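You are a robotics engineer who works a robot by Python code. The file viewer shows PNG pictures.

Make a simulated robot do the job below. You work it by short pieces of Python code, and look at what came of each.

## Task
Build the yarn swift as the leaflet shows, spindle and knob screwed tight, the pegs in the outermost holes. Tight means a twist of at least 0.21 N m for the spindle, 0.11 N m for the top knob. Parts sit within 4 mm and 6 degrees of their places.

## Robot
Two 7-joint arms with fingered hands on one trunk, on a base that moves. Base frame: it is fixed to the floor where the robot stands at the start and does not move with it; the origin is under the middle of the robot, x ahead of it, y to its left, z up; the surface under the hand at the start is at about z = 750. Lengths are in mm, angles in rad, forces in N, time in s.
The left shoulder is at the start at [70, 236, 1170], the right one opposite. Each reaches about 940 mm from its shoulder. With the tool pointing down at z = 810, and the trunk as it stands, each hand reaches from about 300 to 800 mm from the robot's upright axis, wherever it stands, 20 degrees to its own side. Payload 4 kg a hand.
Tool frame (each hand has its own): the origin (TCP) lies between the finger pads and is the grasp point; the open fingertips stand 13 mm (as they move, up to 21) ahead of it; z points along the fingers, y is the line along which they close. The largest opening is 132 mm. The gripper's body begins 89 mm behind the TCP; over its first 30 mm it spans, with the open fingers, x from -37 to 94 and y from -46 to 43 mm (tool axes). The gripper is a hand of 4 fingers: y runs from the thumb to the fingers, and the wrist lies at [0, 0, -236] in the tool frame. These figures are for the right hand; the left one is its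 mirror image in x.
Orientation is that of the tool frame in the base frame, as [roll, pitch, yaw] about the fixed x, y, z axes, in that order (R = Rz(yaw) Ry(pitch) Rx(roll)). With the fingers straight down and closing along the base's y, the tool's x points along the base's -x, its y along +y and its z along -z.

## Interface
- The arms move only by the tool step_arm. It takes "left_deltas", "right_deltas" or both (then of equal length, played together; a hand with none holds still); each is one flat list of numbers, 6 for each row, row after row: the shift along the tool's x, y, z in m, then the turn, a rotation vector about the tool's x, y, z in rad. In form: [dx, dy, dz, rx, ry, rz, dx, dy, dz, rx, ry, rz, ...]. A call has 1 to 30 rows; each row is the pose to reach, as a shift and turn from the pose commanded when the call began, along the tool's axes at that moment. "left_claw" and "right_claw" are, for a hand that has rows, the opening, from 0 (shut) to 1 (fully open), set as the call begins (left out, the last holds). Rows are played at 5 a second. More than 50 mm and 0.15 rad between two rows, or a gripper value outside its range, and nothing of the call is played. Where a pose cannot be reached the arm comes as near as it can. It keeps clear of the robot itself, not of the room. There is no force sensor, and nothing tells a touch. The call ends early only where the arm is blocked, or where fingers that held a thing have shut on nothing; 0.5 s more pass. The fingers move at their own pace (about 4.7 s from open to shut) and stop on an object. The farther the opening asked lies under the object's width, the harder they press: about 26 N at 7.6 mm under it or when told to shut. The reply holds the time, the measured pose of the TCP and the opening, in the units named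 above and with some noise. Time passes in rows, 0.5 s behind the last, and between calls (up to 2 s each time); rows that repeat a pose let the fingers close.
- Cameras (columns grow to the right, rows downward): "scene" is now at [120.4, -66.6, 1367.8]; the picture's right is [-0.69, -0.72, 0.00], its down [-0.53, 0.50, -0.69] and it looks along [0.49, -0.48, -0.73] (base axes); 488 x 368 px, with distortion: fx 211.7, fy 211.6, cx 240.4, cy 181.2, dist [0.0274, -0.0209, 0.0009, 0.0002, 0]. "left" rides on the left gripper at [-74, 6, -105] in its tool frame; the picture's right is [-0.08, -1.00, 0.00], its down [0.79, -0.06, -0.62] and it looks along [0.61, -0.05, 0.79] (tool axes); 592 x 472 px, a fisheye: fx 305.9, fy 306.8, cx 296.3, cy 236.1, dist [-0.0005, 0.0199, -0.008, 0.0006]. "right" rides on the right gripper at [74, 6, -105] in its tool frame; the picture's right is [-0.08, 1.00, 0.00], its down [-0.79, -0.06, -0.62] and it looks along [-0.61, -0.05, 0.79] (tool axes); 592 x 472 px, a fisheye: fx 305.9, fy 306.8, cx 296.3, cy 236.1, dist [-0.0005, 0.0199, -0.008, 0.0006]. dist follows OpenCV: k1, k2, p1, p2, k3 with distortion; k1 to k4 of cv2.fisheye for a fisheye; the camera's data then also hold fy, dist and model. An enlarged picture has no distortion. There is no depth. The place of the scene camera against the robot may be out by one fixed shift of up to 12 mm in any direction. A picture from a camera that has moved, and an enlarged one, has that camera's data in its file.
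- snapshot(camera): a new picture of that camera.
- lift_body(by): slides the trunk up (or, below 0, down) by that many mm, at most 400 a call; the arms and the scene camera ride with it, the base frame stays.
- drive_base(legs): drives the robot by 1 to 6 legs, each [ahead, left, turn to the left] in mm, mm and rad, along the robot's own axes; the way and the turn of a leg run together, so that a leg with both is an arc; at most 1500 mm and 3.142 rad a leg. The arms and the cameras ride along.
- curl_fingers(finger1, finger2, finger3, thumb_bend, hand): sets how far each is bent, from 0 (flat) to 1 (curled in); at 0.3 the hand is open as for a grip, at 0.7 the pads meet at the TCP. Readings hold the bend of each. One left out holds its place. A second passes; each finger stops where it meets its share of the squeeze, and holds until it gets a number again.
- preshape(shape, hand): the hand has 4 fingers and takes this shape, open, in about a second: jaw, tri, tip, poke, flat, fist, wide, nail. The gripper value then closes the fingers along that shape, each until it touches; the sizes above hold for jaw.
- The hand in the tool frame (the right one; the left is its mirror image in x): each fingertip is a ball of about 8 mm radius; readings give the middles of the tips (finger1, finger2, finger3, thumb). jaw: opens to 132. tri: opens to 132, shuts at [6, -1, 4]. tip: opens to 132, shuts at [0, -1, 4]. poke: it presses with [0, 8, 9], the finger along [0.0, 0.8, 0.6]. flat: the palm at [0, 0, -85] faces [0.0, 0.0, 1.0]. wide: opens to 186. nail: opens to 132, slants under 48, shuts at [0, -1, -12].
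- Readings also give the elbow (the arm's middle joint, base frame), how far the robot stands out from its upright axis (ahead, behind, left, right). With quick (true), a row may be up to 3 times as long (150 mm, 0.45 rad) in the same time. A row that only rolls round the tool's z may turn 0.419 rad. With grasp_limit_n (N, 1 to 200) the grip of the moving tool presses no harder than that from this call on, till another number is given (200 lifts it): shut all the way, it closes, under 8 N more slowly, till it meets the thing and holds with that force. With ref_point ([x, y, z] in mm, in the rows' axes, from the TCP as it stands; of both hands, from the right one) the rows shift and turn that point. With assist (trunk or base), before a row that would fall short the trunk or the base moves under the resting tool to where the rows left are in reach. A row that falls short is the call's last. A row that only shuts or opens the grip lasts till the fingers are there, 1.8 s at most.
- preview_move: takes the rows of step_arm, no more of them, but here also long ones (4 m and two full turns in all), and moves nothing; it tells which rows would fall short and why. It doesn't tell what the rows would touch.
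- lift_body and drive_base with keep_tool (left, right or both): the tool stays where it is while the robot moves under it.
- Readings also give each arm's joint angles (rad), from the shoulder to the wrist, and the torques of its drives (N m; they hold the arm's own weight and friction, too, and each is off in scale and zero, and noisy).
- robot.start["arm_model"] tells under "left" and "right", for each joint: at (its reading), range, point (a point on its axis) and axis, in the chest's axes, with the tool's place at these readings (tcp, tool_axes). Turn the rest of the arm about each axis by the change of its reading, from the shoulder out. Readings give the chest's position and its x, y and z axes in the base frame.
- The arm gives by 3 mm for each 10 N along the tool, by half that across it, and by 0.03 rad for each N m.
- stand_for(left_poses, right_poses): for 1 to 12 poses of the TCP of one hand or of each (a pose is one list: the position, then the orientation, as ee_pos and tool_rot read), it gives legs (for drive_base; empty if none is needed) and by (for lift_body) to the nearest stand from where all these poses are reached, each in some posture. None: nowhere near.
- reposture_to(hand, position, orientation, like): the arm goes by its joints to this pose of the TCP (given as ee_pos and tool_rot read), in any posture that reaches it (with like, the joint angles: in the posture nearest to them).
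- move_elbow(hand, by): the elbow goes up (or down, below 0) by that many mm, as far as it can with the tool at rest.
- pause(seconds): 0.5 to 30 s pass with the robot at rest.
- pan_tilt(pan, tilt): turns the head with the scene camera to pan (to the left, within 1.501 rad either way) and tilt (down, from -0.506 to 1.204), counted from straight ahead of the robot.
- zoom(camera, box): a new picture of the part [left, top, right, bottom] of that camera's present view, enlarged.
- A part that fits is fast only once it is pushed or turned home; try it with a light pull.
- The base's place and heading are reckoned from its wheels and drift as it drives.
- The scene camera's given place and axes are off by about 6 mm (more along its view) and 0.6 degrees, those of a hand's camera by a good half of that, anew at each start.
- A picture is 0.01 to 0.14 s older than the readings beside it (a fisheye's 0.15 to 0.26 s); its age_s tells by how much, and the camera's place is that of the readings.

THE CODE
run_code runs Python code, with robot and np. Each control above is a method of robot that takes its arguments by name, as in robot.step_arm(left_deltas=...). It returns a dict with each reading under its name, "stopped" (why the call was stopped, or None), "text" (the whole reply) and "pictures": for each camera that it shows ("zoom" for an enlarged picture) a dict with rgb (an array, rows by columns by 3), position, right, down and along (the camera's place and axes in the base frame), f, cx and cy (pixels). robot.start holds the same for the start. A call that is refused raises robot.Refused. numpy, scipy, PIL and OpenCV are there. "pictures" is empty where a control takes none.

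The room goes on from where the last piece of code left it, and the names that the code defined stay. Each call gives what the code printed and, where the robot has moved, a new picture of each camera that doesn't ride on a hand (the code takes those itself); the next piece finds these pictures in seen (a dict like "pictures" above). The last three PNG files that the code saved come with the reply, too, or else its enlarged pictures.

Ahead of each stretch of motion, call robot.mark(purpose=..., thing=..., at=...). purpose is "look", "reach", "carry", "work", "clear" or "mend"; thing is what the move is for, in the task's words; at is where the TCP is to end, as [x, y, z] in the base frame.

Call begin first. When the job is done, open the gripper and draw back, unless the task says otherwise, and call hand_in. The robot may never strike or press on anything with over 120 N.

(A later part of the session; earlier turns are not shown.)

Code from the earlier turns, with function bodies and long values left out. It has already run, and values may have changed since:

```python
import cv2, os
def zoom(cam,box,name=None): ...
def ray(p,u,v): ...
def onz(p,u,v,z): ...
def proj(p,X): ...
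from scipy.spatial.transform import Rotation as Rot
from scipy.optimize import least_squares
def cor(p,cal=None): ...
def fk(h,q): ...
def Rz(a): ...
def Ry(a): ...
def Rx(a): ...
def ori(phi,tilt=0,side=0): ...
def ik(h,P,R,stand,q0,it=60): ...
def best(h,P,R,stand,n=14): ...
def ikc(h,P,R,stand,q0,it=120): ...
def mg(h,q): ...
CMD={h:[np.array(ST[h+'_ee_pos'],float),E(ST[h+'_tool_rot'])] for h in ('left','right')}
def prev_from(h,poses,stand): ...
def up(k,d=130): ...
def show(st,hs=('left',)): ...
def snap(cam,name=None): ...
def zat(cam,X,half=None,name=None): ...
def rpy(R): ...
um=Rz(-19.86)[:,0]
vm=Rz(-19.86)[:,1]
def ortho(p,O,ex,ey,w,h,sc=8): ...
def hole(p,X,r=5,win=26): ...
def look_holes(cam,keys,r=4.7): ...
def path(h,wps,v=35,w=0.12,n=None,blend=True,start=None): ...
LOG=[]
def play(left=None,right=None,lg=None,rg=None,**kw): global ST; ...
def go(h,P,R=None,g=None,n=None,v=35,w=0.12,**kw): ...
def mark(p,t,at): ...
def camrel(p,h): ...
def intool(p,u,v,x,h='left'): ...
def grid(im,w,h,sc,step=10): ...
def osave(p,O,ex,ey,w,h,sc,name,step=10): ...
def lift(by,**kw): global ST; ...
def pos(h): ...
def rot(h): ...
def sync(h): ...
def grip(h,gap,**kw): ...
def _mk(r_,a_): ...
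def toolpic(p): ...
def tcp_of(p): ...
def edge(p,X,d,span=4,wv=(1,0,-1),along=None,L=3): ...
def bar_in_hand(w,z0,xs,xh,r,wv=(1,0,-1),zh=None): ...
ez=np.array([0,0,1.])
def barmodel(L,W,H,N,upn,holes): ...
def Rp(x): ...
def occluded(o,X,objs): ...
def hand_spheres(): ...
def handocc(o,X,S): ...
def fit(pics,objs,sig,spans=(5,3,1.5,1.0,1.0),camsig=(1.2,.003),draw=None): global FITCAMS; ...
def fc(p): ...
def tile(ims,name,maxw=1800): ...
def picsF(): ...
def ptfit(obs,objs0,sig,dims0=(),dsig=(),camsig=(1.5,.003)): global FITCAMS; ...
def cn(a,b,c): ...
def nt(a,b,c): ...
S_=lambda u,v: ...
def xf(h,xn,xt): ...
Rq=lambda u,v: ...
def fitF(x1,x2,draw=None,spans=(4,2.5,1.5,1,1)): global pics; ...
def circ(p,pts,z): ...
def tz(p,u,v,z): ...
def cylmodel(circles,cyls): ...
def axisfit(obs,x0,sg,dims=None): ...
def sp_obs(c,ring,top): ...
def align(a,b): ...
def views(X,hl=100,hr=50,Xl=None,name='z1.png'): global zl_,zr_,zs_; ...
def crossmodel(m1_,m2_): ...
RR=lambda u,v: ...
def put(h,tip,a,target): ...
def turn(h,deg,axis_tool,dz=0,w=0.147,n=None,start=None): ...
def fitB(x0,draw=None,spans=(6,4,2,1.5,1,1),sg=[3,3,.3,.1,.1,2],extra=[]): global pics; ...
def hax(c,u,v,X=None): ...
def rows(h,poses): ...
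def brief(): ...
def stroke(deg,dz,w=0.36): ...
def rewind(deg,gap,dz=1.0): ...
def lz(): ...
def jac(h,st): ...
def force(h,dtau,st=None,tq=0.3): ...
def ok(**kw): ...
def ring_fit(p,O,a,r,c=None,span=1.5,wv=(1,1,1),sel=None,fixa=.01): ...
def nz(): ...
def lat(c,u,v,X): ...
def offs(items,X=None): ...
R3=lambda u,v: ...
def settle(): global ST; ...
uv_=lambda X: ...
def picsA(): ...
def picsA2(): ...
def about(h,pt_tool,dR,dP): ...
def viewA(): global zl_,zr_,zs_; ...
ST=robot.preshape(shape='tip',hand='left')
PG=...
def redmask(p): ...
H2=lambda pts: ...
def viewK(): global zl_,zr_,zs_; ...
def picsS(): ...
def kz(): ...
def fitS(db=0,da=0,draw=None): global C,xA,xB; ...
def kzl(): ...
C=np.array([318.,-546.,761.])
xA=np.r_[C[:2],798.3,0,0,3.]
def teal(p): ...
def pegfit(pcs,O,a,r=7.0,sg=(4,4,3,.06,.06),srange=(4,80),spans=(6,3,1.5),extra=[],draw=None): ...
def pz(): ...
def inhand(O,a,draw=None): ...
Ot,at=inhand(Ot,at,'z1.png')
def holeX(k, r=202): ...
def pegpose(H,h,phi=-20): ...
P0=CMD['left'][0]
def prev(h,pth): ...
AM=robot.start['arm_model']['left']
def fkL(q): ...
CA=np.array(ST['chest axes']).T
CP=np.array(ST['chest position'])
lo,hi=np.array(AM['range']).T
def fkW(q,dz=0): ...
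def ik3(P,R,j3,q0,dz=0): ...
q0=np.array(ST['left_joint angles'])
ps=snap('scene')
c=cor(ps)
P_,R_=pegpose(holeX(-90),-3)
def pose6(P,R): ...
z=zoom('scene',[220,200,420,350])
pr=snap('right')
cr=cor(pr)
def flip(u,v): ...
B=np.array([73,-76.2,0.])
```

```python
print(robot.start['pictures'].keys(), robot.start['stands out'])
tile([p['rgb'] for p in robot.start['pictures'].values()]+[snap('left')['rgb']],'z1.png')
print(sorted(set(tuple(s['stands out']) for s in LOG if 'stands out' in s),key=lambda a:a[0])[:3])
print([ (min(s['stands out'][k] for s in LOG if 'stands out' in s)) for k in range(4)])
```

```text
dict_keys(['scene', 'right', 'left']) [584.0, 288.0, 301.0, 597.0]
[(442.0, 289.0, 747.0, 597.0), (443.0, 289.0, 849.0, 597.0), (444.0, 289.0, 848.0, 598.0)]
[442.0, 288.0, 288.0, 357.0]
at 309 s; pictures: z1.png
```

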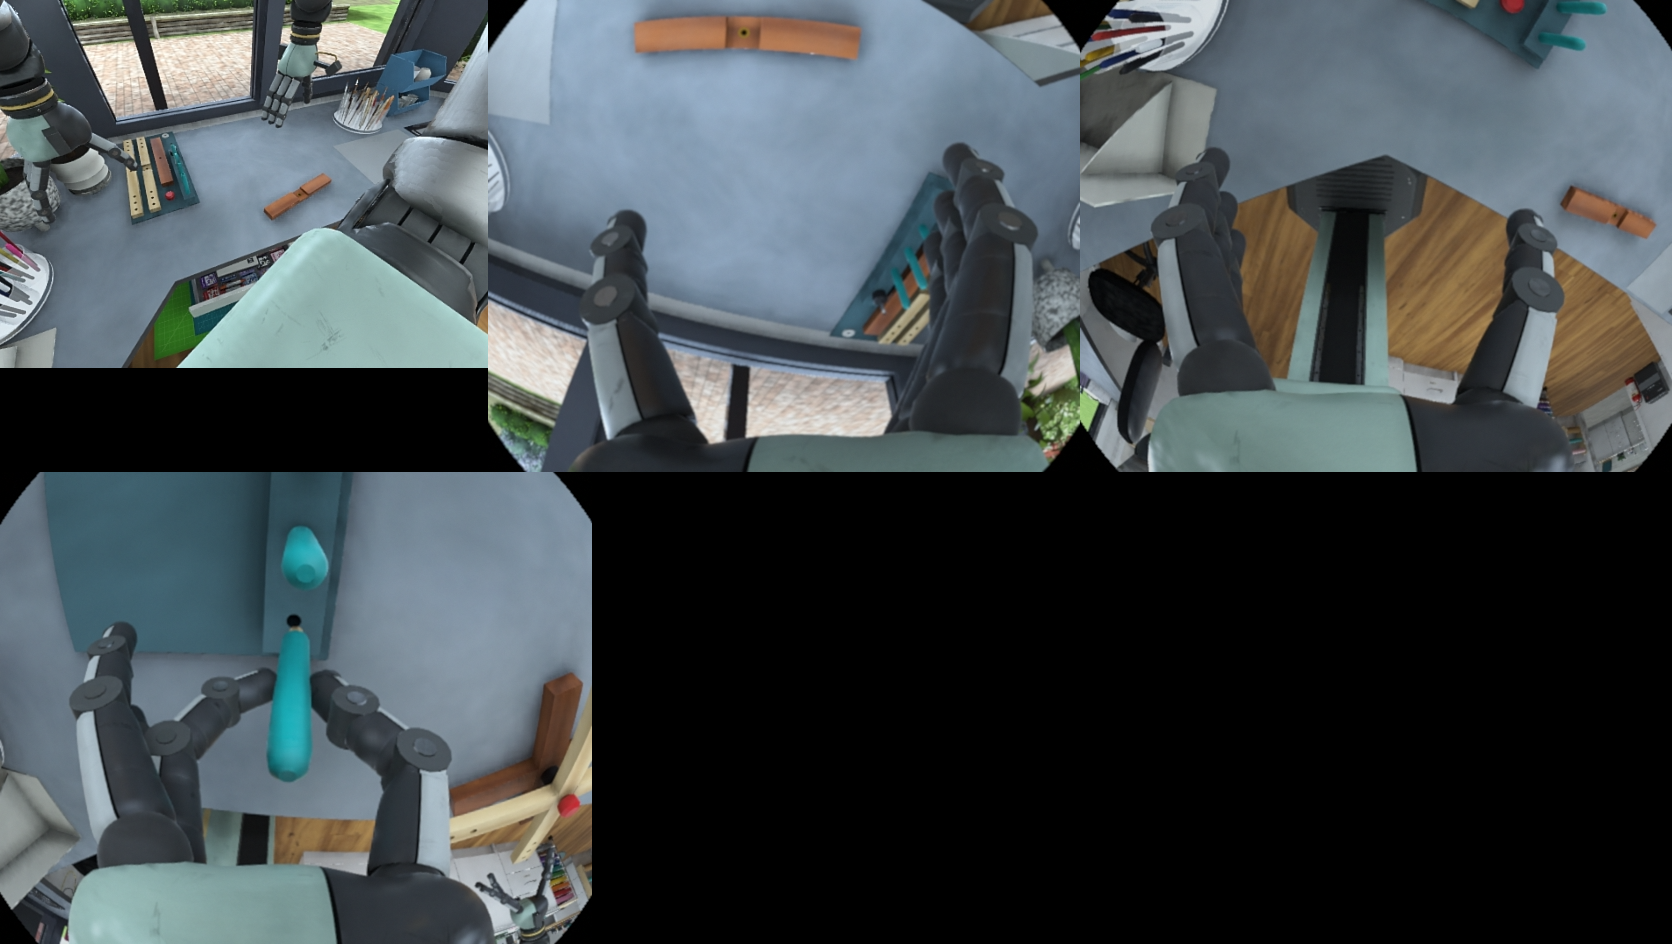

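```python
s0=dict(robot.start['pictures']['scene']); s0['cam']='scene'; l0=dict(robot.start['pictures']['left']); l0['cam']='left'
print([onz(s0,*uv,749.5).round() for uv in [(178,281),(150,325),(124,365),(240,254)]])
print([onz(cor(l0),*uv,749.5).round() for uv in [(306,155),(230,178),(158,203),(10,270),(430,220)]])
# column edges in the left picture: rays
for uv in [(243,210),(303,213),(210,378),(310,385),(206,185),(345,178),(210,210),(340,215)]:
    o,d=ray(cor(l0),*uv); print(uv,[ (o+d*(x_-o[0])/d[0]).round() for x_ in (0,-60,-120,-180)])
print(l0['position'])
pl=snap('left')
for uv in [(207,812),(274,816),(210,860),(272,864)]:
    o,d=ray(cor(pl),*uv); o2=Rz(79)@(o-B); d2=Rz(79)@d; print(uv,[ (o2+d2*(y_-o2[1])/d2[1]).round() for y_ in (100,0,-100)])
```

```text
[array([387., -83., 750.]), array([346.,  21., 750.]), array([317.,  99., 750.]), array([ 323., -260.,  750.])]
[array([378., -70., 750.]), array([330.,  49., 750.]), array([275., 186., 750.]), array([ 27., 771., 750.]), array([ 276., -313.,  750.])]
(243, 210) [array([  0.,  92., 348.]), array([-60., 107., 258.]), array([-120.,  121.,  168.]), array([-180.,  135.,   79.])]
(303, 213) [array([   0., -107.,  344.]), array([ -60., -114.,  254.]), array([-120., -121.,  164.]), array([-180., -128.,   74.])]
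(210, 378) [array([  0.,  85., 934.]), array([-60.,  99., 907.]), array([-120.,  112.,  880.]), array([-180.,  126.,  853.])]
(310, 385) [array([   0., -111.,  935.]), array([ -60., -118.,  908.]), array([-120., -126.,  881.]), array([-180., -133.,  854.])]
(206, 185) [array([  0., 259., 190.]), array([-60., 291.,  84.]), array([-120.,  323.,  -23.]), array([-180.,  355., -129.])]
(345, 178) [array([   0., -287.,   62.]), array([ -60., -314.,  -58.]), array([-120., -340., -178.]), array([-180., -366., -299.])]
(210, 210) [array([  0., 203., 358.]), array([-60., 229., 269.]), array([-120.,  255.,  181.]), array([-180.,  281.,   92.])]
(340, 215) [array([   0., -232.,  341.]), array([ -60., -252.,  251.]), array([-120., -273.,  161.]), array([-180., -293.,   71.])]
[ 558.4  -39.8 1182. ]
(207, 812) [array([ -23.,  100., 1372.]), array([ -99.,    0., 1462.]), array([-176., -100., 1553.])]
(274, 816) [array([  68.,  100., 1343.]), array([  12.,    0., 1427.]), array([ -44., -100., 1511.])]
(210, 860) [array([  -9.,  100., 1369.]), array([ -83.,    0., 1459.]), array([-156., -100., 1549.])]
(272, 864) [array([  68.,  100., 1345.]), array([  12.,    0., 1429.]), array([ -44., -100., 1513.])]
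at 309 s; pictures: none, as the robot has not moved
```

```python
leg=[55,-37,0]; sh=Rz(np.degrees(-1.379))@np.array([55,-37,0.])
H1=holeX(-90); P,R=pegpose(H1,34); Ph=P-sh; print(sh,Ph)
pth=path('left',[(P0-vm*15+[0,0,48],CMD['left'][1]),(P0*0.7+Ph*0.3+[0,0,50],R),(Ph,R)],v=38)
ok(left=pth+[(Ph-[0,0,20],R),(Ph-[0,5,40],R)])
mark('carry','first peg',P)
play(left=pth)
old=ST; ST=robot.drive_base(legs=[leg],keep_tool='right'); LOG.append(ST); print(ST['stopped'],ST['robot x, y, heading'])
settle(); show(ST,['left','right'])
zl=pz(); zs=zat('scene',H1+[0,0,25]); zr=zat('right',H1+[0,0,25])
tile([zl['rgb'],zs['rgb'],zr['rgb'][::-1,::-1]],'z1.png')
```

```text
[-25.84 -61.04   0.  ] [ 349.68 -689.64  900.99]
left cmd [ 349.68 -689.64  900.99] err [ 0.42 -1.76  2.41] mrad [-0.4 -1.6  5.7] gap 12.7
None [49.8, -137.8, -1.378]
settled [ 322.1 -752.2  903. ] [-2.  -0.8  0.2]
t 315.3 stopped None chest [38.0, -137.7, 1350.6]
left [322.1, -752.2, 903.0] [3.118, 0.022, 2.795] gap 12.7 
 q [1.48, 0.169, -1.984, 0.803, -1.216, 0.213, -1.417] 
 tau [23.94, -0.17, 5.69, -3.04, -0.08, -0.24, 0.06] 
 tips [[-22.8, 80.1, 3.4], [0.3, 13.9, 4.8], [22.2, 86.2, 0.3], [0.3, -14.1, 2.7]] elbow [385.3, -493.1, 1304.6]
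right [-10.1, -605.4, 798.5] [-3.138, 0.556, -2.968] gap 132.0 
 q [0.654, 0.82, -1.155, 1.613, -0.956, -0.108, -1.094] 
 tau [9.34, 5.49, 7.63, 5.19, 0.5, 0.21, -0.02] 
 tips [[22.5, 102.8, -12.3], [0.2, 73.8, 4.6], [-22.6, 99.7, -8.7], [-0.5, -75.6, 3.9]] elbow [-371.1, -459.2, 1153.1]
at 315 s; pictures: scene, z1.png
```

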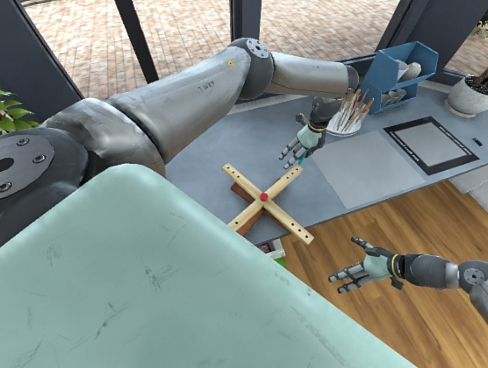

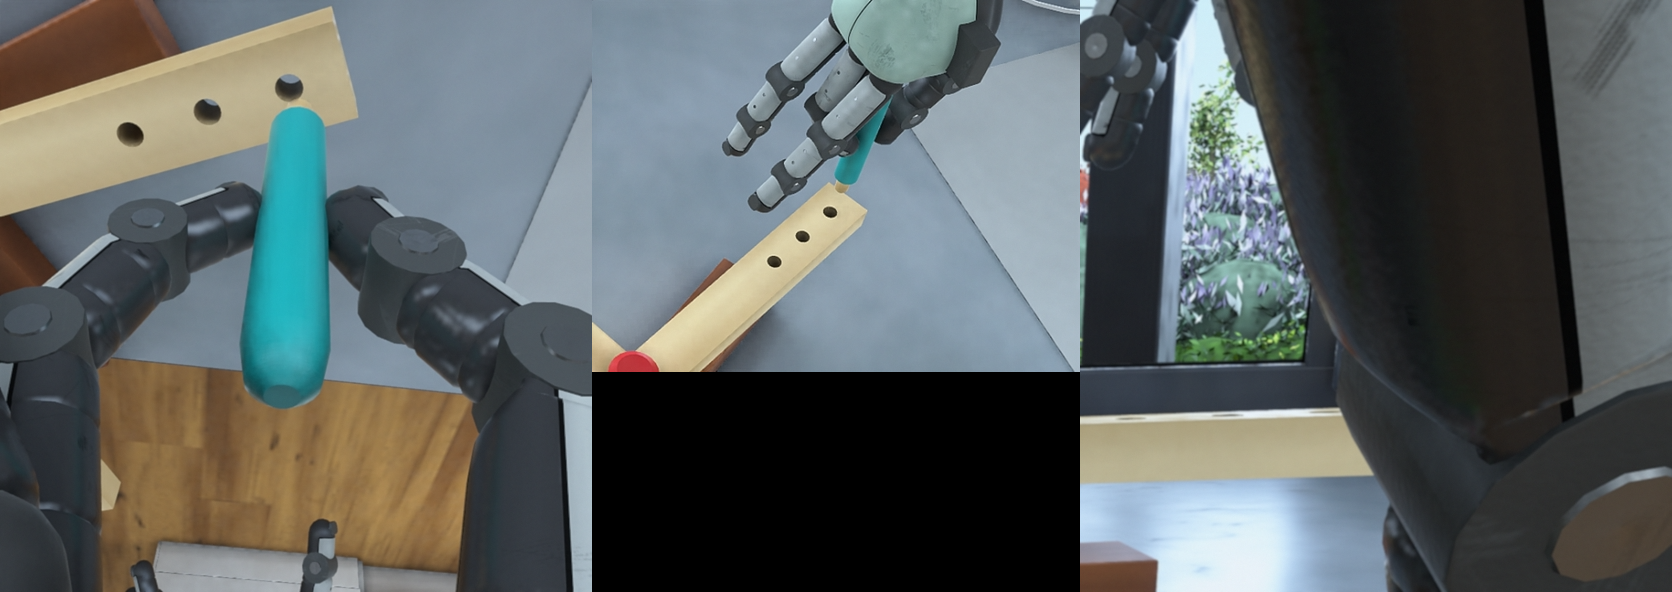

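```python
CMD['left'][0]=CMD['left'][0]+[-26.5,-61.6,0]
def meas(H,k,extra_cams=('scene',),draw='z1.png'):
    "peg (in hand) against the three holes of the arm at heading k; hole height from the left camera's own scale"
    global Ot,at,zl,zs
    zl=pz(); cl=cor(zl); Pt,Rt=tcp_of(zl)
    Ot,at=pegfit([(zl,cor(toolpic(zl)))],Ot,at,r=8,sg=(1,2,.3,.02,.05),spans=(4,1.5))
    O=Pt+Rt@Ot; a=Rt@at
    Y,uv,r_,e_=hole(zl,H,4.75); print('left hole',Y,uv,round(r_,2),round(e_,2))
    d=np.array([np.cos(np.radians(xA[5]+k)),np.sin(np.radians(xA[5]+k)),0])
    for s_ in (30,60):
        try:
            Y2,_,r2,e2_=hole(zl,Y-s_*d,4.75); print('   next',round(np.linalg.norm(Y2-Y),2),round(r2,2),round(e2_,2),'heading',round(np.degrees(np.arctan2(*(Y-Y2)[1::-1])),2))
        except Exception as e: print(e)
    tip=O-15*a; print('shoulder',O,'axis',a.round(3).tolist(),'tip-hole',tip-Y)
    ims=[zl['rgb'].copy()]; cs=[cl]; obs=[(cl,*uv)]
    for cam in extra_cams:
        zs=zat(cam,H+[0,0,15]); c_=cor(zs); ims.append(zs['rgb'].copy()); cs.append(c_)
        if cam=='scene':
            Ys,uvs,r_,e_=hole(zs,H,4.75); print('scene hole',Ys,uvs,round(r_,2),round(e_,2)); obs.append((c_,*uvs))
    out=[]
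    for im,c_ in zip(ims,cs):
        u,v=proj(c_,Y+[0,0,12])[0]; u0=int(np.clip(u-60,0,im.shape[1]-120)); v0=int(np.clip(v-60,0,im.shape[0]-120))
        b=cv2.resize(im[v0:v0+120,u0:u0+120],None,fx=5,fy=5,interpolation=cv2.INTER_CUBIC); print('crop',u0,v0)
        for q in proj(c_,[O,tip,Y]): cv2.circle(b,(int((q[0]-u0+.5)*5),int((q[1]-v0+.5)*5)),2,(255,0,255),-1)
        out.append(b)
    tile(out,draw); return O,a,Y,cs
O,a,Y,cs=meas(H1,-90)
```

```text
O [ 0.26 -0.57 50.7 ] axis [-0.018, 0.026, -0.999] rms 0.29
[40]
left hole [ 324.75 -749.34  816.3 ] [288.61  87.63] 4.8 0.03
   next 30.14 4.79 0.03 heading -88.43
   next 60.26 4.77 0.03 heading -88.47
shoulder [ 324.02 -753.05  853.  ] axis [-0.004, 0.007, 1.0] tip-hole [-0.66 -3.81 21.7 ]
scene hole [ 324.37 -748.56  816.3 ] [243.4  202.77] 4.73 0.04
crop 227 40
crop 187 131
at 315 s; pictures: z1.png
```

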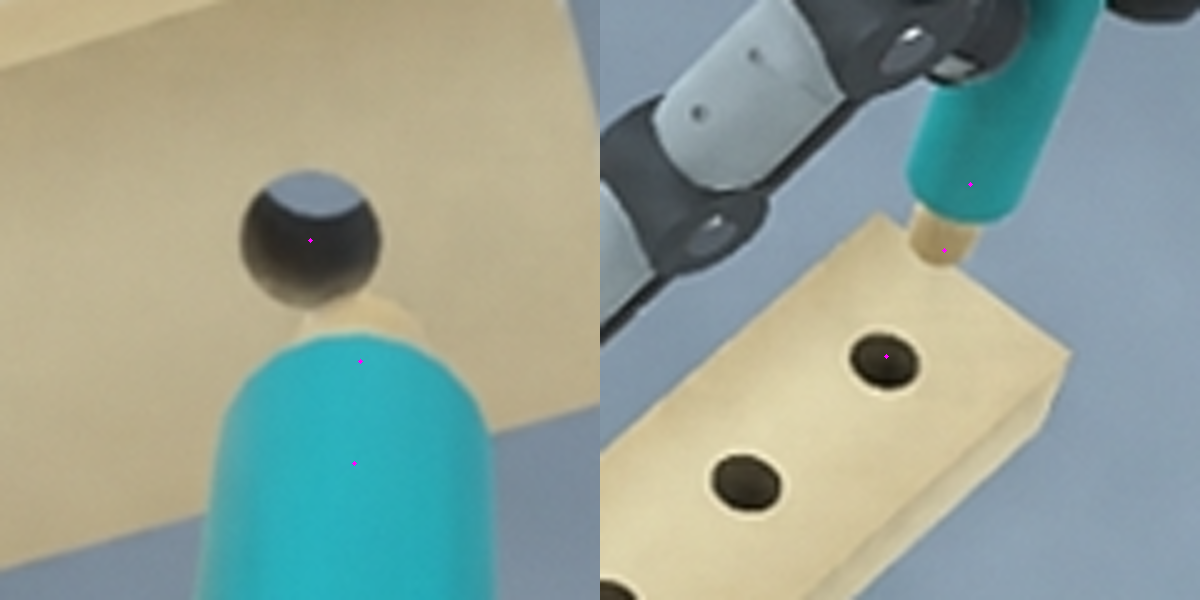

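```python
P,R=about('left',Ot-15*at,align(a,ez),np.array([0.3,3.9,-17]))
mark('carry','first peg',P-[0,0,19])
pth=path('left',[(P,R)],n=4); play(left=pth+[pth[-1]])
O,a,Y,cs=meas(Y,-90); brief()
```

```text
left cmd [ 323.78 -747.79  883.99] err [ 0.62 -0.81  2.21] mrad [-5.1 -2.6  2.7] gap 12.7
O [ 0.41 -0.57 50.7 ] axis [-0.018, 0.026, -0.999] rms 0.34
[40]
left hole [ 319.67 -743.89  816.3 ] [288.82 122.13] 5.04 0.55
   next 25.08 4.74 0.04 heading -99.23
   next 54.8 4.75 0.03 heading -93.39
shoulder [ 324.18 -748.57  836.22] axis [0.002, -0.001, 1.0] tip-hole [ 4.46 -4.66  4.92]
scene hole [ 324.3  -748.55  816.3 ] [243.44 202.96] 4.61 0.09
crop 227 78
crop 188 140
  tau L [23.02, -1.01, 5.53, -2.88, 0.02, -0.27, 0.08] R [9.72, 5.79, 7.63, 4.92, 0.48, 0.34, 0.01] tips [0.3, 13.9, 4.8] [0.3, -14.1, 2.7]
at 317 s; pictures: scene, z1.png
```

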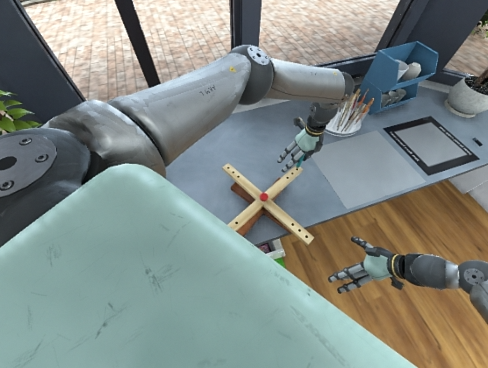

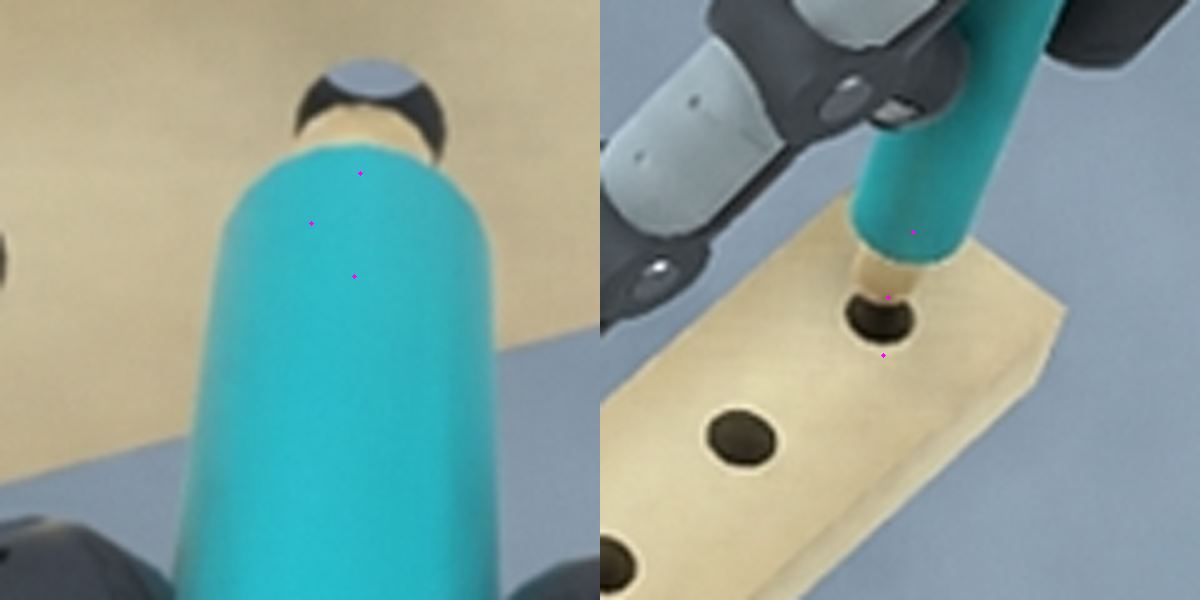

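```python
H1=np.array([324.3,-748.9,816.3])
def look(H,cams=('scene',)):
    global zl,zs
    zl=pz(); ps=[zl]+[zat(cam,H+[0,0,15]) for cam in cams]; zs=ps[-1]; out=[]
    for p in ps:
        im=p['rgb']; u,v=proj(cor(p),H+[0,0,6])[0]; u0=int(np.clip(u-60,0,im.shape[1]-120)); v0=int(np.clip(v-60,0,im.shape[0]-120))
        b=cv2.resize(im[v0:v0+120,u0:u0+120],None,fx=5,fy=5,interpolation=cv2.INTER_CUBIC); out.append(b[::-1,::-1] if p['cam']=='right' else b)
    tile(out,'z1.png')
pth=path('left',[(CMD['left'][0]+[-0.15,-0.43,-3],CMD['left'][1]),(CMD['left'][0]+[-0.15,-0.43,-9],CMD['left'][1])],n=4,blend=False)
play(left=pth); brief(); look(H1)
```

```text
left cmd [ 323.63 -748.22  874.99] err [-0.23 -1.28  1.81] mrad [-4.4 -0.8  2.7] gap 12.7
  tau L [22.99, -0.58, 5.32, -3.28, -0.01, -0.22, 0.12] R [9.76, 6.1, 7.97, 4.71, 0.5, 0.27, 0.0] tips [0.3, 13.9, 4.8] [0.3, -14.1, 2.7]
at 318 s; pictures: scene, z1.png
```

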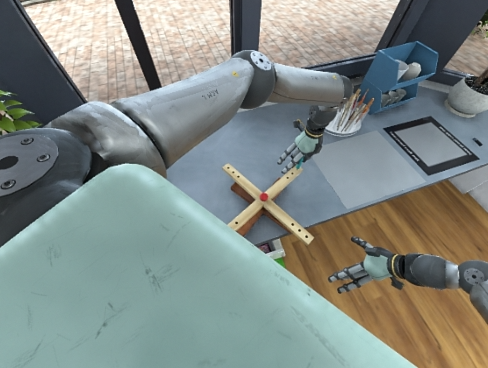

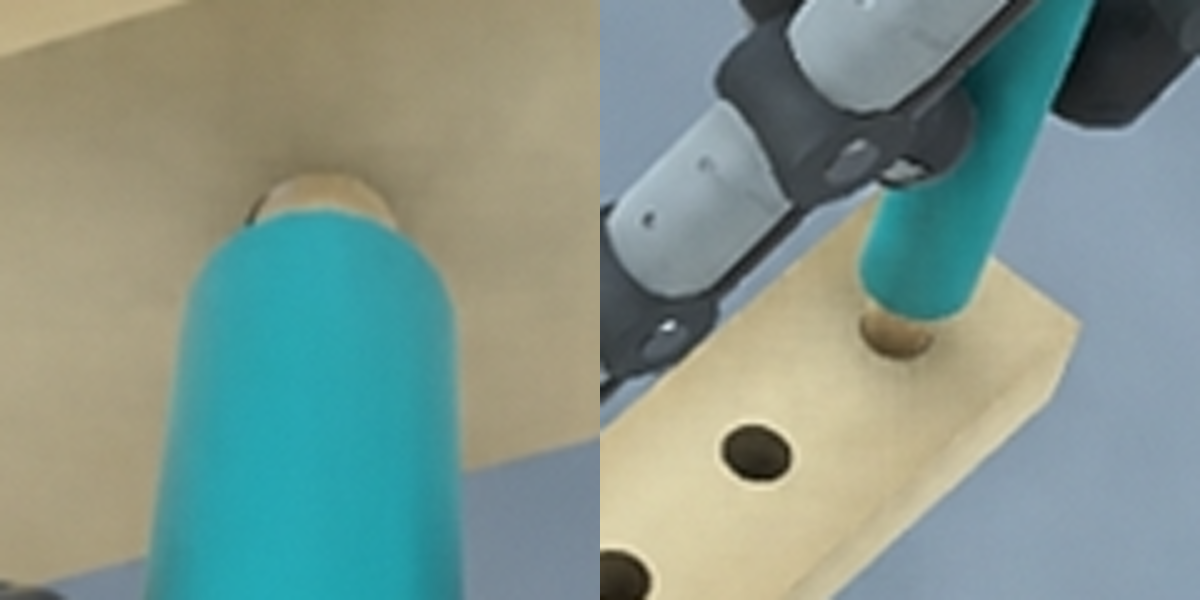

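```python
P=CMD['left'][0]+[0.1,0.2,-11.5]; mark('work','first peg',P)
pth=path('left',[(P,CMD['left'][1])],n=5); play(left=pth); brief(); look(H1)
```

```text
left cmd [ 323.73 -748.02  863.49] err [ 0.27 -0.08  1.91] mrad [-4.4 -0.8  2.7] gap 12.7
  tau L [23.41, -0.56, 4.82, -3.34, 0.0, -0.23, 0.07] R [9.63, 5.86, 8.11, 4.86, 0.45, 0.32, -0.01] tips [0.3, 13.9, 4.8] [0.3, -14.1, 2.7]
at 319 s; pictures: scene, z1.png
```

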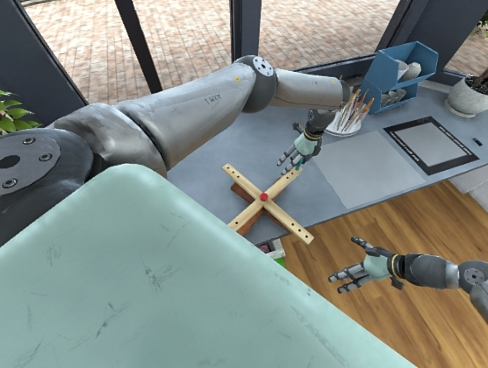

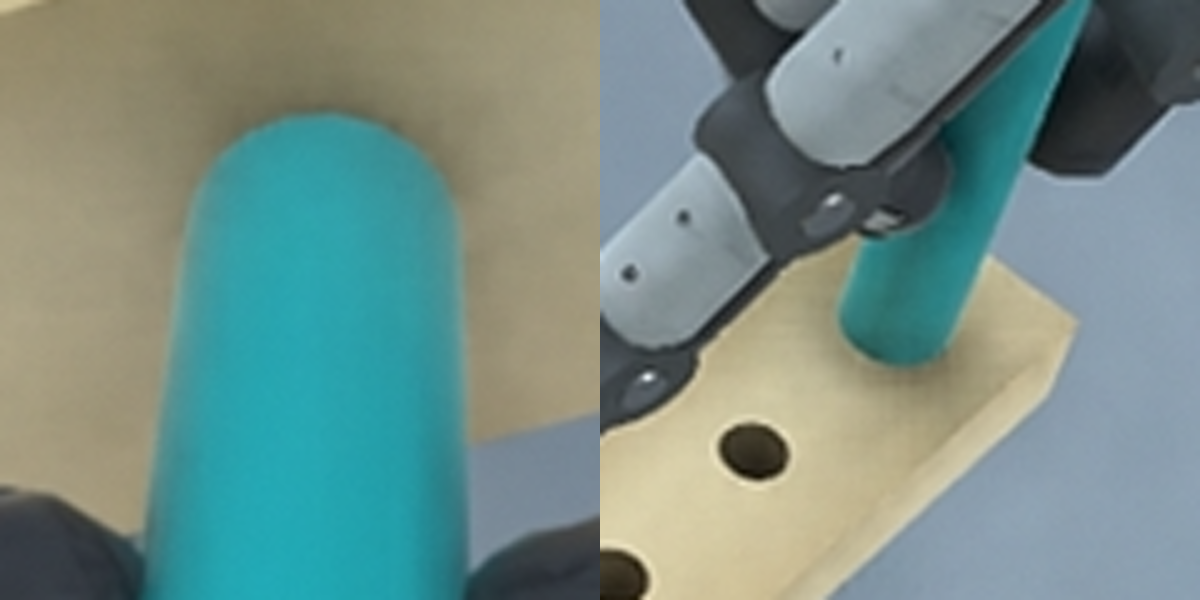

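```python
P=CMD['left'][0]+[0,0,-2.5]; mark('work','first peg',P)
play(left=[(P,CMD['left'][1])]*2); brief(); look(H1); Ot2,at2=inhand(Ot,at)
```

```text
left cmd [ 323.73 -748.02  860.99] err [-0.13 -2.18  1.01] mrad [-4.4 -0.8  2.7] gap 12.7
  tau L [23.53, -0.68, 4.83, -3.26, 0.02, -0.27, 0.07] R [10.11, 5.64, 7.93, 4.4, 0.52, 0.33, -0.03] tips [0.3, 13.9, 4.8] [0.3, -14.1, 2.7]
O [ 1.23 -0.38 50.7 ] axis [-0.035, 0.022, -0.999] rms 0.33
[40]
at 320 s; pictures: scene, z1.png
```

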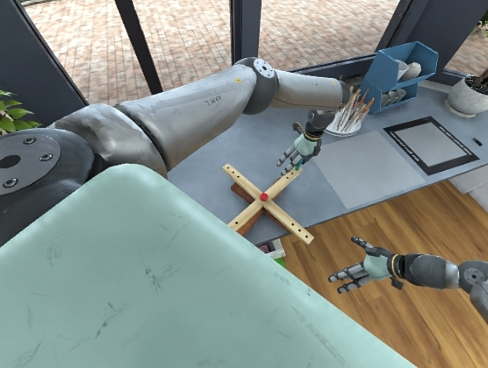

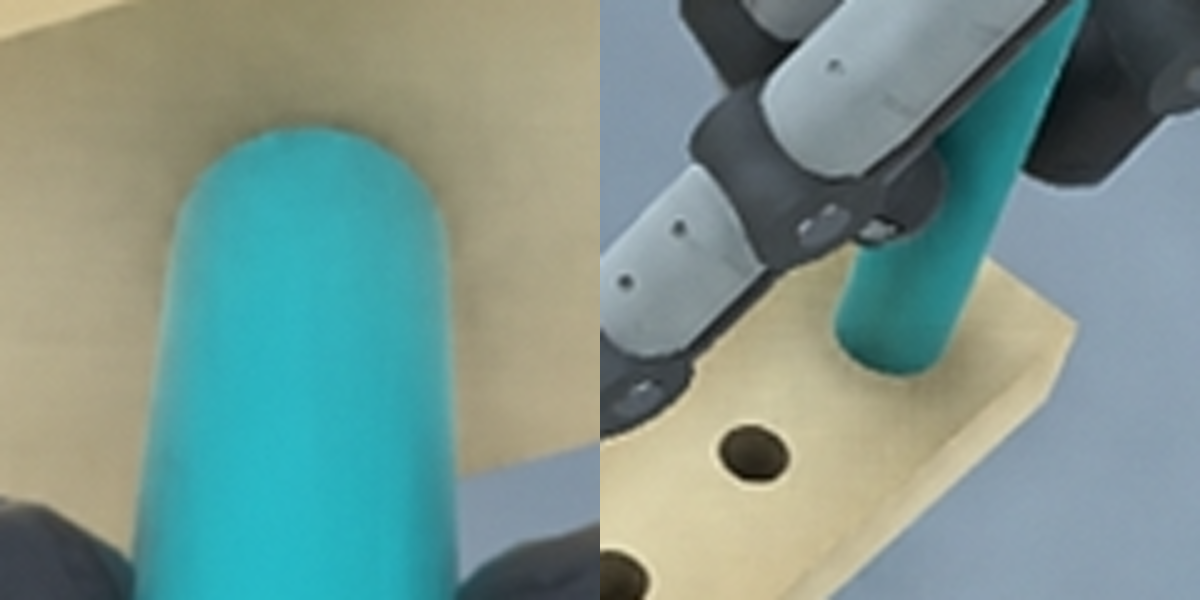

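```python
zl_old=zl
P=CMD['left'][0]+[0,0,-2.2]; mark('work','first peg',P)
play(left=[(P,CMD['left'][1])]*2); brief(); look(H1)
def pegends(p):
    g=teal(p); col=g[:,287:303].mean(1); k=np.where(col>0.5*col.max())[0]; return k.min(),k.max()
print(pegends(zl_old),pegends(zl))
```

```text
left cmd [ 323.73 -748.02  858.79] err [-0.63 -0.88  1.81] mrad [-4.4 -0.8  2.7] gap 12.7
  tau L [23.41, -0.95, 4.7, -3.43, 0.0, -0.2, 0.06] R [9.5, 5.99, 7.92, 4.99, 0.51, 0.33, 0.05] tips [0.3, 13.9, 4.8] [0.3, -14.1, 2.7]
(np.int64(109), np.int64(388)) (np.int64(109), np.int64(389))
at 320 s; pictures: scene, z1.png
```

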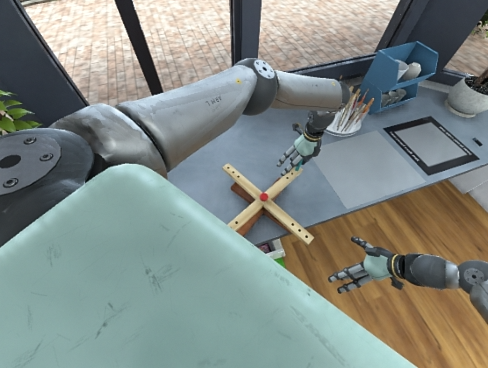

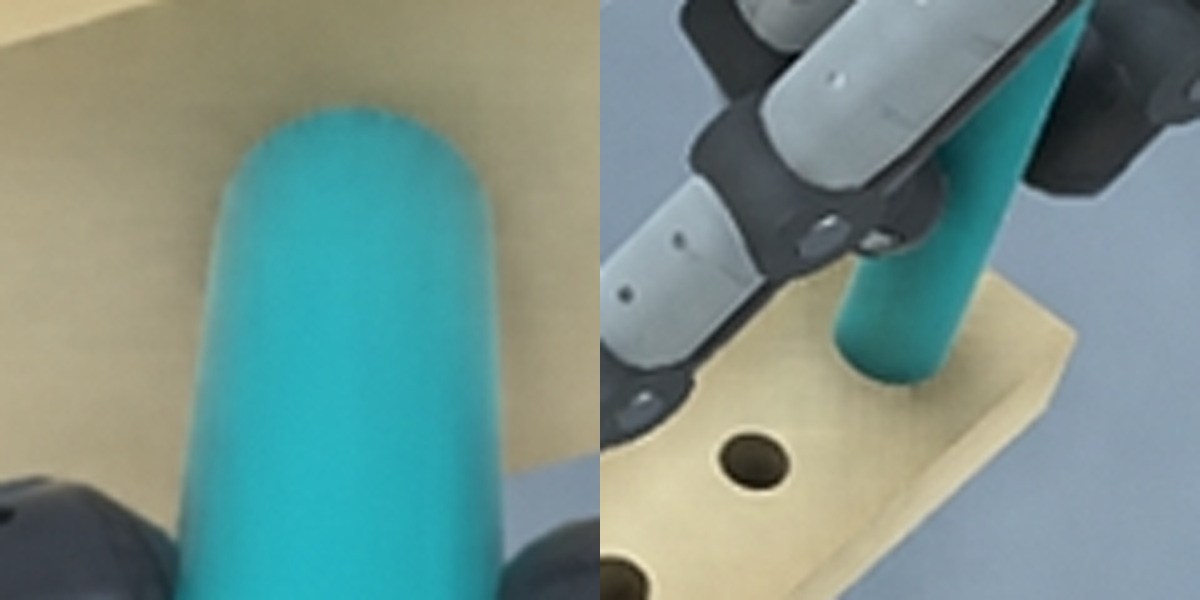

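```python
ims=[]
for X in (holeX(-90,120),np.r_[C[:2],810],holeX(90,170)):
    p=zat('right',X,50); im=p['rgb'].copy()
    for k in (-90,90):
        for r_ in (30,100,142,172,202):
            q=proj(cor(p),holeX(k,r_))[0]
            if np.isfinite(q).all() and abs(q).max()<2000: cv2.circle(im,(int(q[0]),int(q[1])),1,(255,0,255),-1)
    ims.append(im[::-1,::-1])
tile(ims,'z1.png')
```

```text
at 320 s; pictures: z1.png
```

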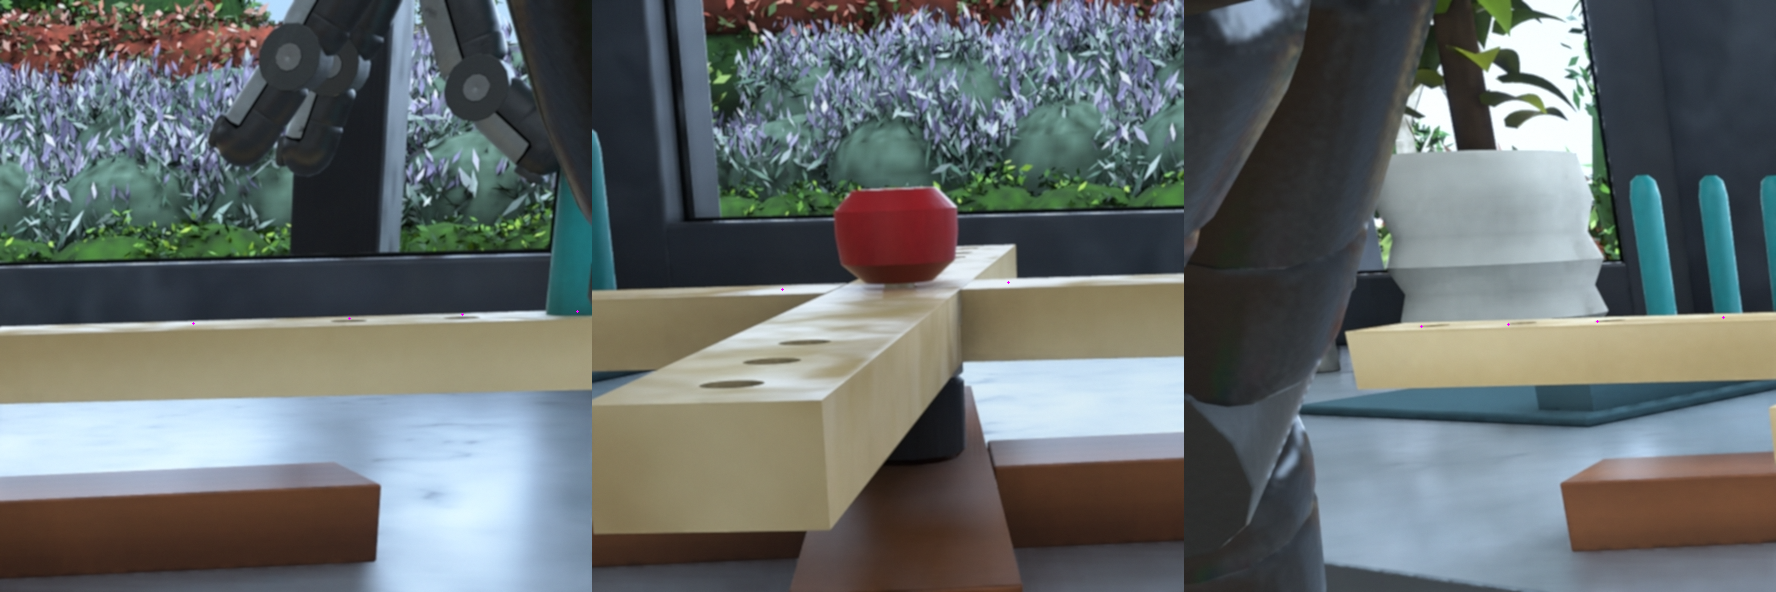

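```python
def torack(i,via=(),up=82,out=None):
    P0,R0=CMD['left']; Ph=np.r_[PG[i][:2],897.]+[-0.5,1.2,0]; out=um*8 if out is None else out
    pth=path('left',[(P0+[0,0,up*0.55]+out*0.3,R0),(P0+[0,0,up+6]+out,R0)]+[(np.array(v,float),ori(-20)) for v in via]+[(Ph-vm*35+[0,0,18],ori(-20)),(Ph,ori(-20))],v=38)
    ok(left=pth); return pth,Ph
pth,Ph=torack(1)
print(np.array([p for p,_ in pth]).round())
mark('clear','first peg',CMD['left'][0]+[0,0,85]); grip('left',41)
mark('reach','second peg',np.r_[Ph[:2],823.5]); play(left=pth+[pth[-1]]); brief()
def rackfit(i,draw='z1.png'):
    zp=pz(); O,a=pegfit([(zp,cor(zp))],np.r_[PG[i][:2],773.8],ez*1.,r=8,sg=(4,4,.5,.01,.01),spans=(8,4,1.5),draw=draw)
    Pt,Rt=tcp_of(zp); d=O+a*48-Pt; print('peg - tcp: um',round(d@um,2),'vm',round(d@vm,2),'z',round(d[2],1)); return d
d=rackfit(1)
```

```text
[[ 324. -748.  871.]
 [ 326. -749.  895.]
 [ 330. -748.  930.]
 [ 344. -732.  945.]
 [ 364. -703.  943.]
 [ 385. -673.  941.]
 [ 406. -642.  939.]
 [ 427. -612.  937.]
 [ 448. -582.  935.]
 [ 469. -552.  932.]
 [ 490. -522.  930.]
 [ 511. -492.  928.]
 [ 531. -462.  926.]
 [ 552. -431.  924.]
 [ 573. -401.  921.]
 [ 594. -371.  919.]
 [ 615. -341.  917.]
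 [ 633. -311.  911.]
 [ 642. -290.  903.]
 [ 646. -280.  897.]]
left cmd [ 323.73 -748.02  858.79] err [-0.53 -0.98  1.91] mrad [-5.1 -2.6  2.7] gap 41.1
left cmd [ 646.1 -280.1  897. ] err [-0.9 -0.8  2.2] mrad [ 0.8 -2.4 -0.5] gap 40.9
  tau L [2.15, -1.73, 7.82, -0.47, 0.09, -0.27, 0.09] R [9.48, 6.27, 8.1, 5.68, 0.49, 0.22, 0.06] tips [0.1, 28.5, 5.0] [0.2, -29.3, 3.6]
O [ 644.68 -282.22  773.8 ] axis [0.0, 0.002, 1.0] rms 0.38
[40]
peg - tcp: um -1.32 vm -0.13 z -77.1
at 327 s; pictures: scene, z1.png
```

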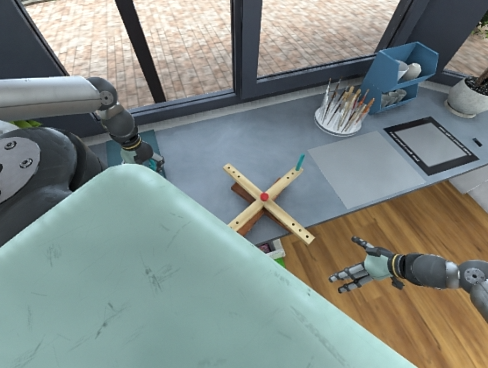

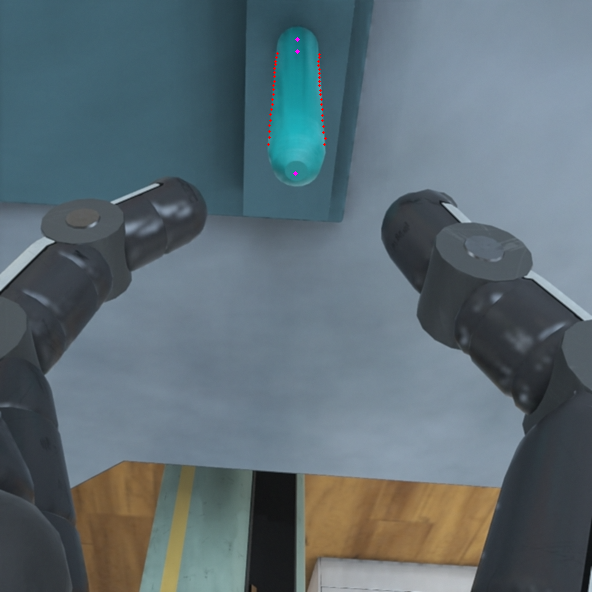

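```python
def pick(i,d,name):
    global Ot,at
    P=CMD['left'][0].copy(); P+=um*(d@um)*0.8+vm*(d@vm+0.2); P[2]=822.3
    mark('reach',name,P); pth=path('left',[(P,ori(-20))],n=6); play(left=pth,lg=27)
    d2=rackfit(i)
    if abs(d2@vm)>1.8 or abs(d2@um)>2.5: raise RuntimeError('off centre')
    grip('left',0,grasp_limit_n=10); brief()
    if not 10<ST['left_finger_gap']<17: raise RuntimeError('grip')
    Ot,at=inhand(np.array([0,-.5,48.]),np.array([0,0,-1.]),draw='z1.png')
pick(1,d,'second peg')
fitS()
```

```text
left cmd [ 645.13 -279.67  822.3 ] err [-1.13 -0.43  2.4 ] mrad [ 0.8 -2.4 -0.5] gap 24.8
O [ 643.8  -280.77  773.8 ] axis [0.0, -0.0, 1.0] rms 0.21
[40]
peg - tcp: um 0.75 vm 0.07 z -2.8
left cmd [ 645.13 -279.67  822.3 ] err [-1.03 -0.53  2.4 ] mrad [ 0.8 -2.4 -0.5] gap 10.7
  tau L [3.82, 2.18, 6.47, -0.75, 0.04, -0.18, 0.04] R [9.49, 5.94, 7.67, 5.32, 0.42, 0.29, -0.07] tips [-0.2, 14.5, 4.4] [-0.3, -14.1, 4.1]
O [-0.5  -0.13 48.  ] axis [-0.027, 0.018, -0.999] rms 0.31
[40]
scene [ 0.53 -0.07 -4.52] [ 3.36 -0.27  1.71]
right [-0.34  1.57  0.97] [2.5  0.82 1.96]
sd of last-first [0.11 0.09 0.1  0.06 0.05 0.03]
[ 320.75 -549.95  749.37   -0.01    0.04    8.39] [ 320.3  -550.33  798.19    0.33    0.08    1.54]
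at 330 s; pictures: scene, z1.png
```

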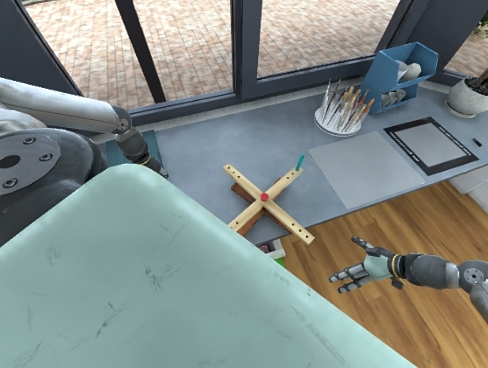

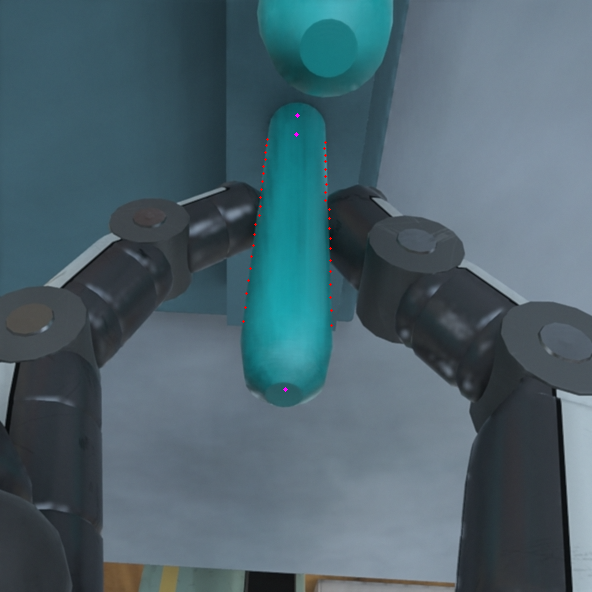

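```python
def carry(k,name,via=(),h=36,phi=-20,off=(0,0,0)):
    H=holeX(k)+np.array(off,float); P,R=pegpose(H,h,phi); P=P+[0,1,-2]; P0,R0=CMD['left']; dirn=(P-P0)*[1,1,0]; dirn/=np.linalg.norm(dirn)
    up=[(P0+[0,0,z_],R0) for z_ in (6,16,30)]
    pth=up+path('left',[(P0+[0,0,58],R0),(P0+dirn*45+[0,0,88],R0)]+[(np.array(v,float),R) for v in via]+[(P-dirn*30+[0,0,9],R),(P,R)],v=38,start=up[-1])[1:]
    print(np.array([p for p,_ in pth]).round()[:8])
    ok(left=pth+[(P-[0,0,h+3],R)])
    mark('carry',name,P-[0,0,h]); play(left=pth+[pth[-1]]); return H
H2=carry(180,'second peg',off=(-1.3,1.5,0))
O,a,Y,cs=meas(H2,180,('scene','right')); brief()
```

```text
[[ 645. -280.  828.]
 [ 645. -280.  838.]
 [ 645. -280.  852.]
 [ 636. -285.  884.]
 [ 610. -298.  904.]
 [ 579. -314.  910.]
 [ 545. -331.  910.]
 [ 512. -348.  910.]]
left cmd [ 115.12 -553.34  898.26] err [ 1.38 -1.16  0.14] mrad [-3.1 -0.9  3.6] gap 10.6
O [-0.88 -0.51 48.  ] axis [-0.03, 0.035, -0.999] rms 0.25
[40]
left hole [ 119.36 -555.83  816.3 ] [295.79  83.89] 4.76 0.04
   next 27.81 2.88 0.28 heading -177.0
   next 52.66 1.0 0.0 heading -169.21
shoulder [ 117.3  -556.32  850.89] axis [0.009, 0.018, 1.0] tip-hole [-2.19 -0.76 19.59]
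scene hole [ 123.69 -549.07  816.3 ] [222.82 194.92] 4.09 0.39
crop 235 37
crop 181 125
crop 202 197
  tau L [18.17, -0.32, 8.03, -0.97, -0.01, -0.23, 0.04] R [9.48, 5.78, 7.89, 4.65, 0.5, 0.32, 0.02] tips [-0.2, 14.5, 4.4] [0.2, -13.6, 2.4]
at 335 s; pictures: scene, z1.png
```

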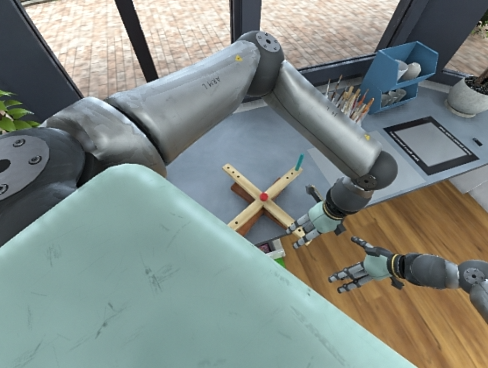

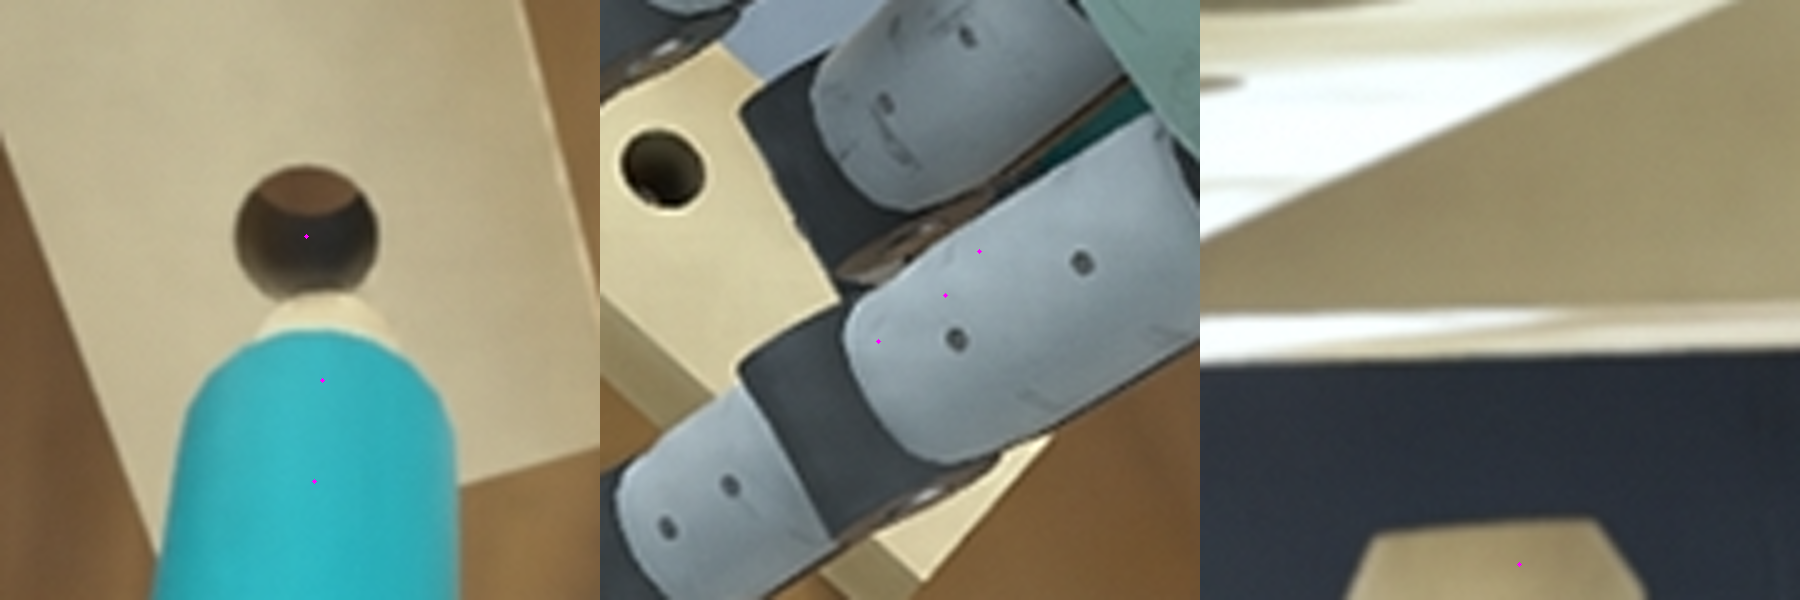

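```python
zr=zat('right',H2+[0,0,28],60); cr=cor(zr); im=zr['rgb'].copy()
qs=proj(cr,[O,O-15*a,Y,Y+[30,0.8,0]]); print(591-qs)
for q in qs: cv2.circle(im,(int(round(q[0])),int(round(q[1]))),1,(255,0,255),-1)
tile([cv2.resize(im[::-1,::-1],None,fx=2,fy=2,interpolation=cv2.INTER_CUBIC),zl['rgb']],'z1.png')
```

```text
[[325.64 286.04]
 [334.24 371.14]
 [342.33 475.6 ]
 [373.15 458.34]]
at 335 s; pictures: z1.png
```

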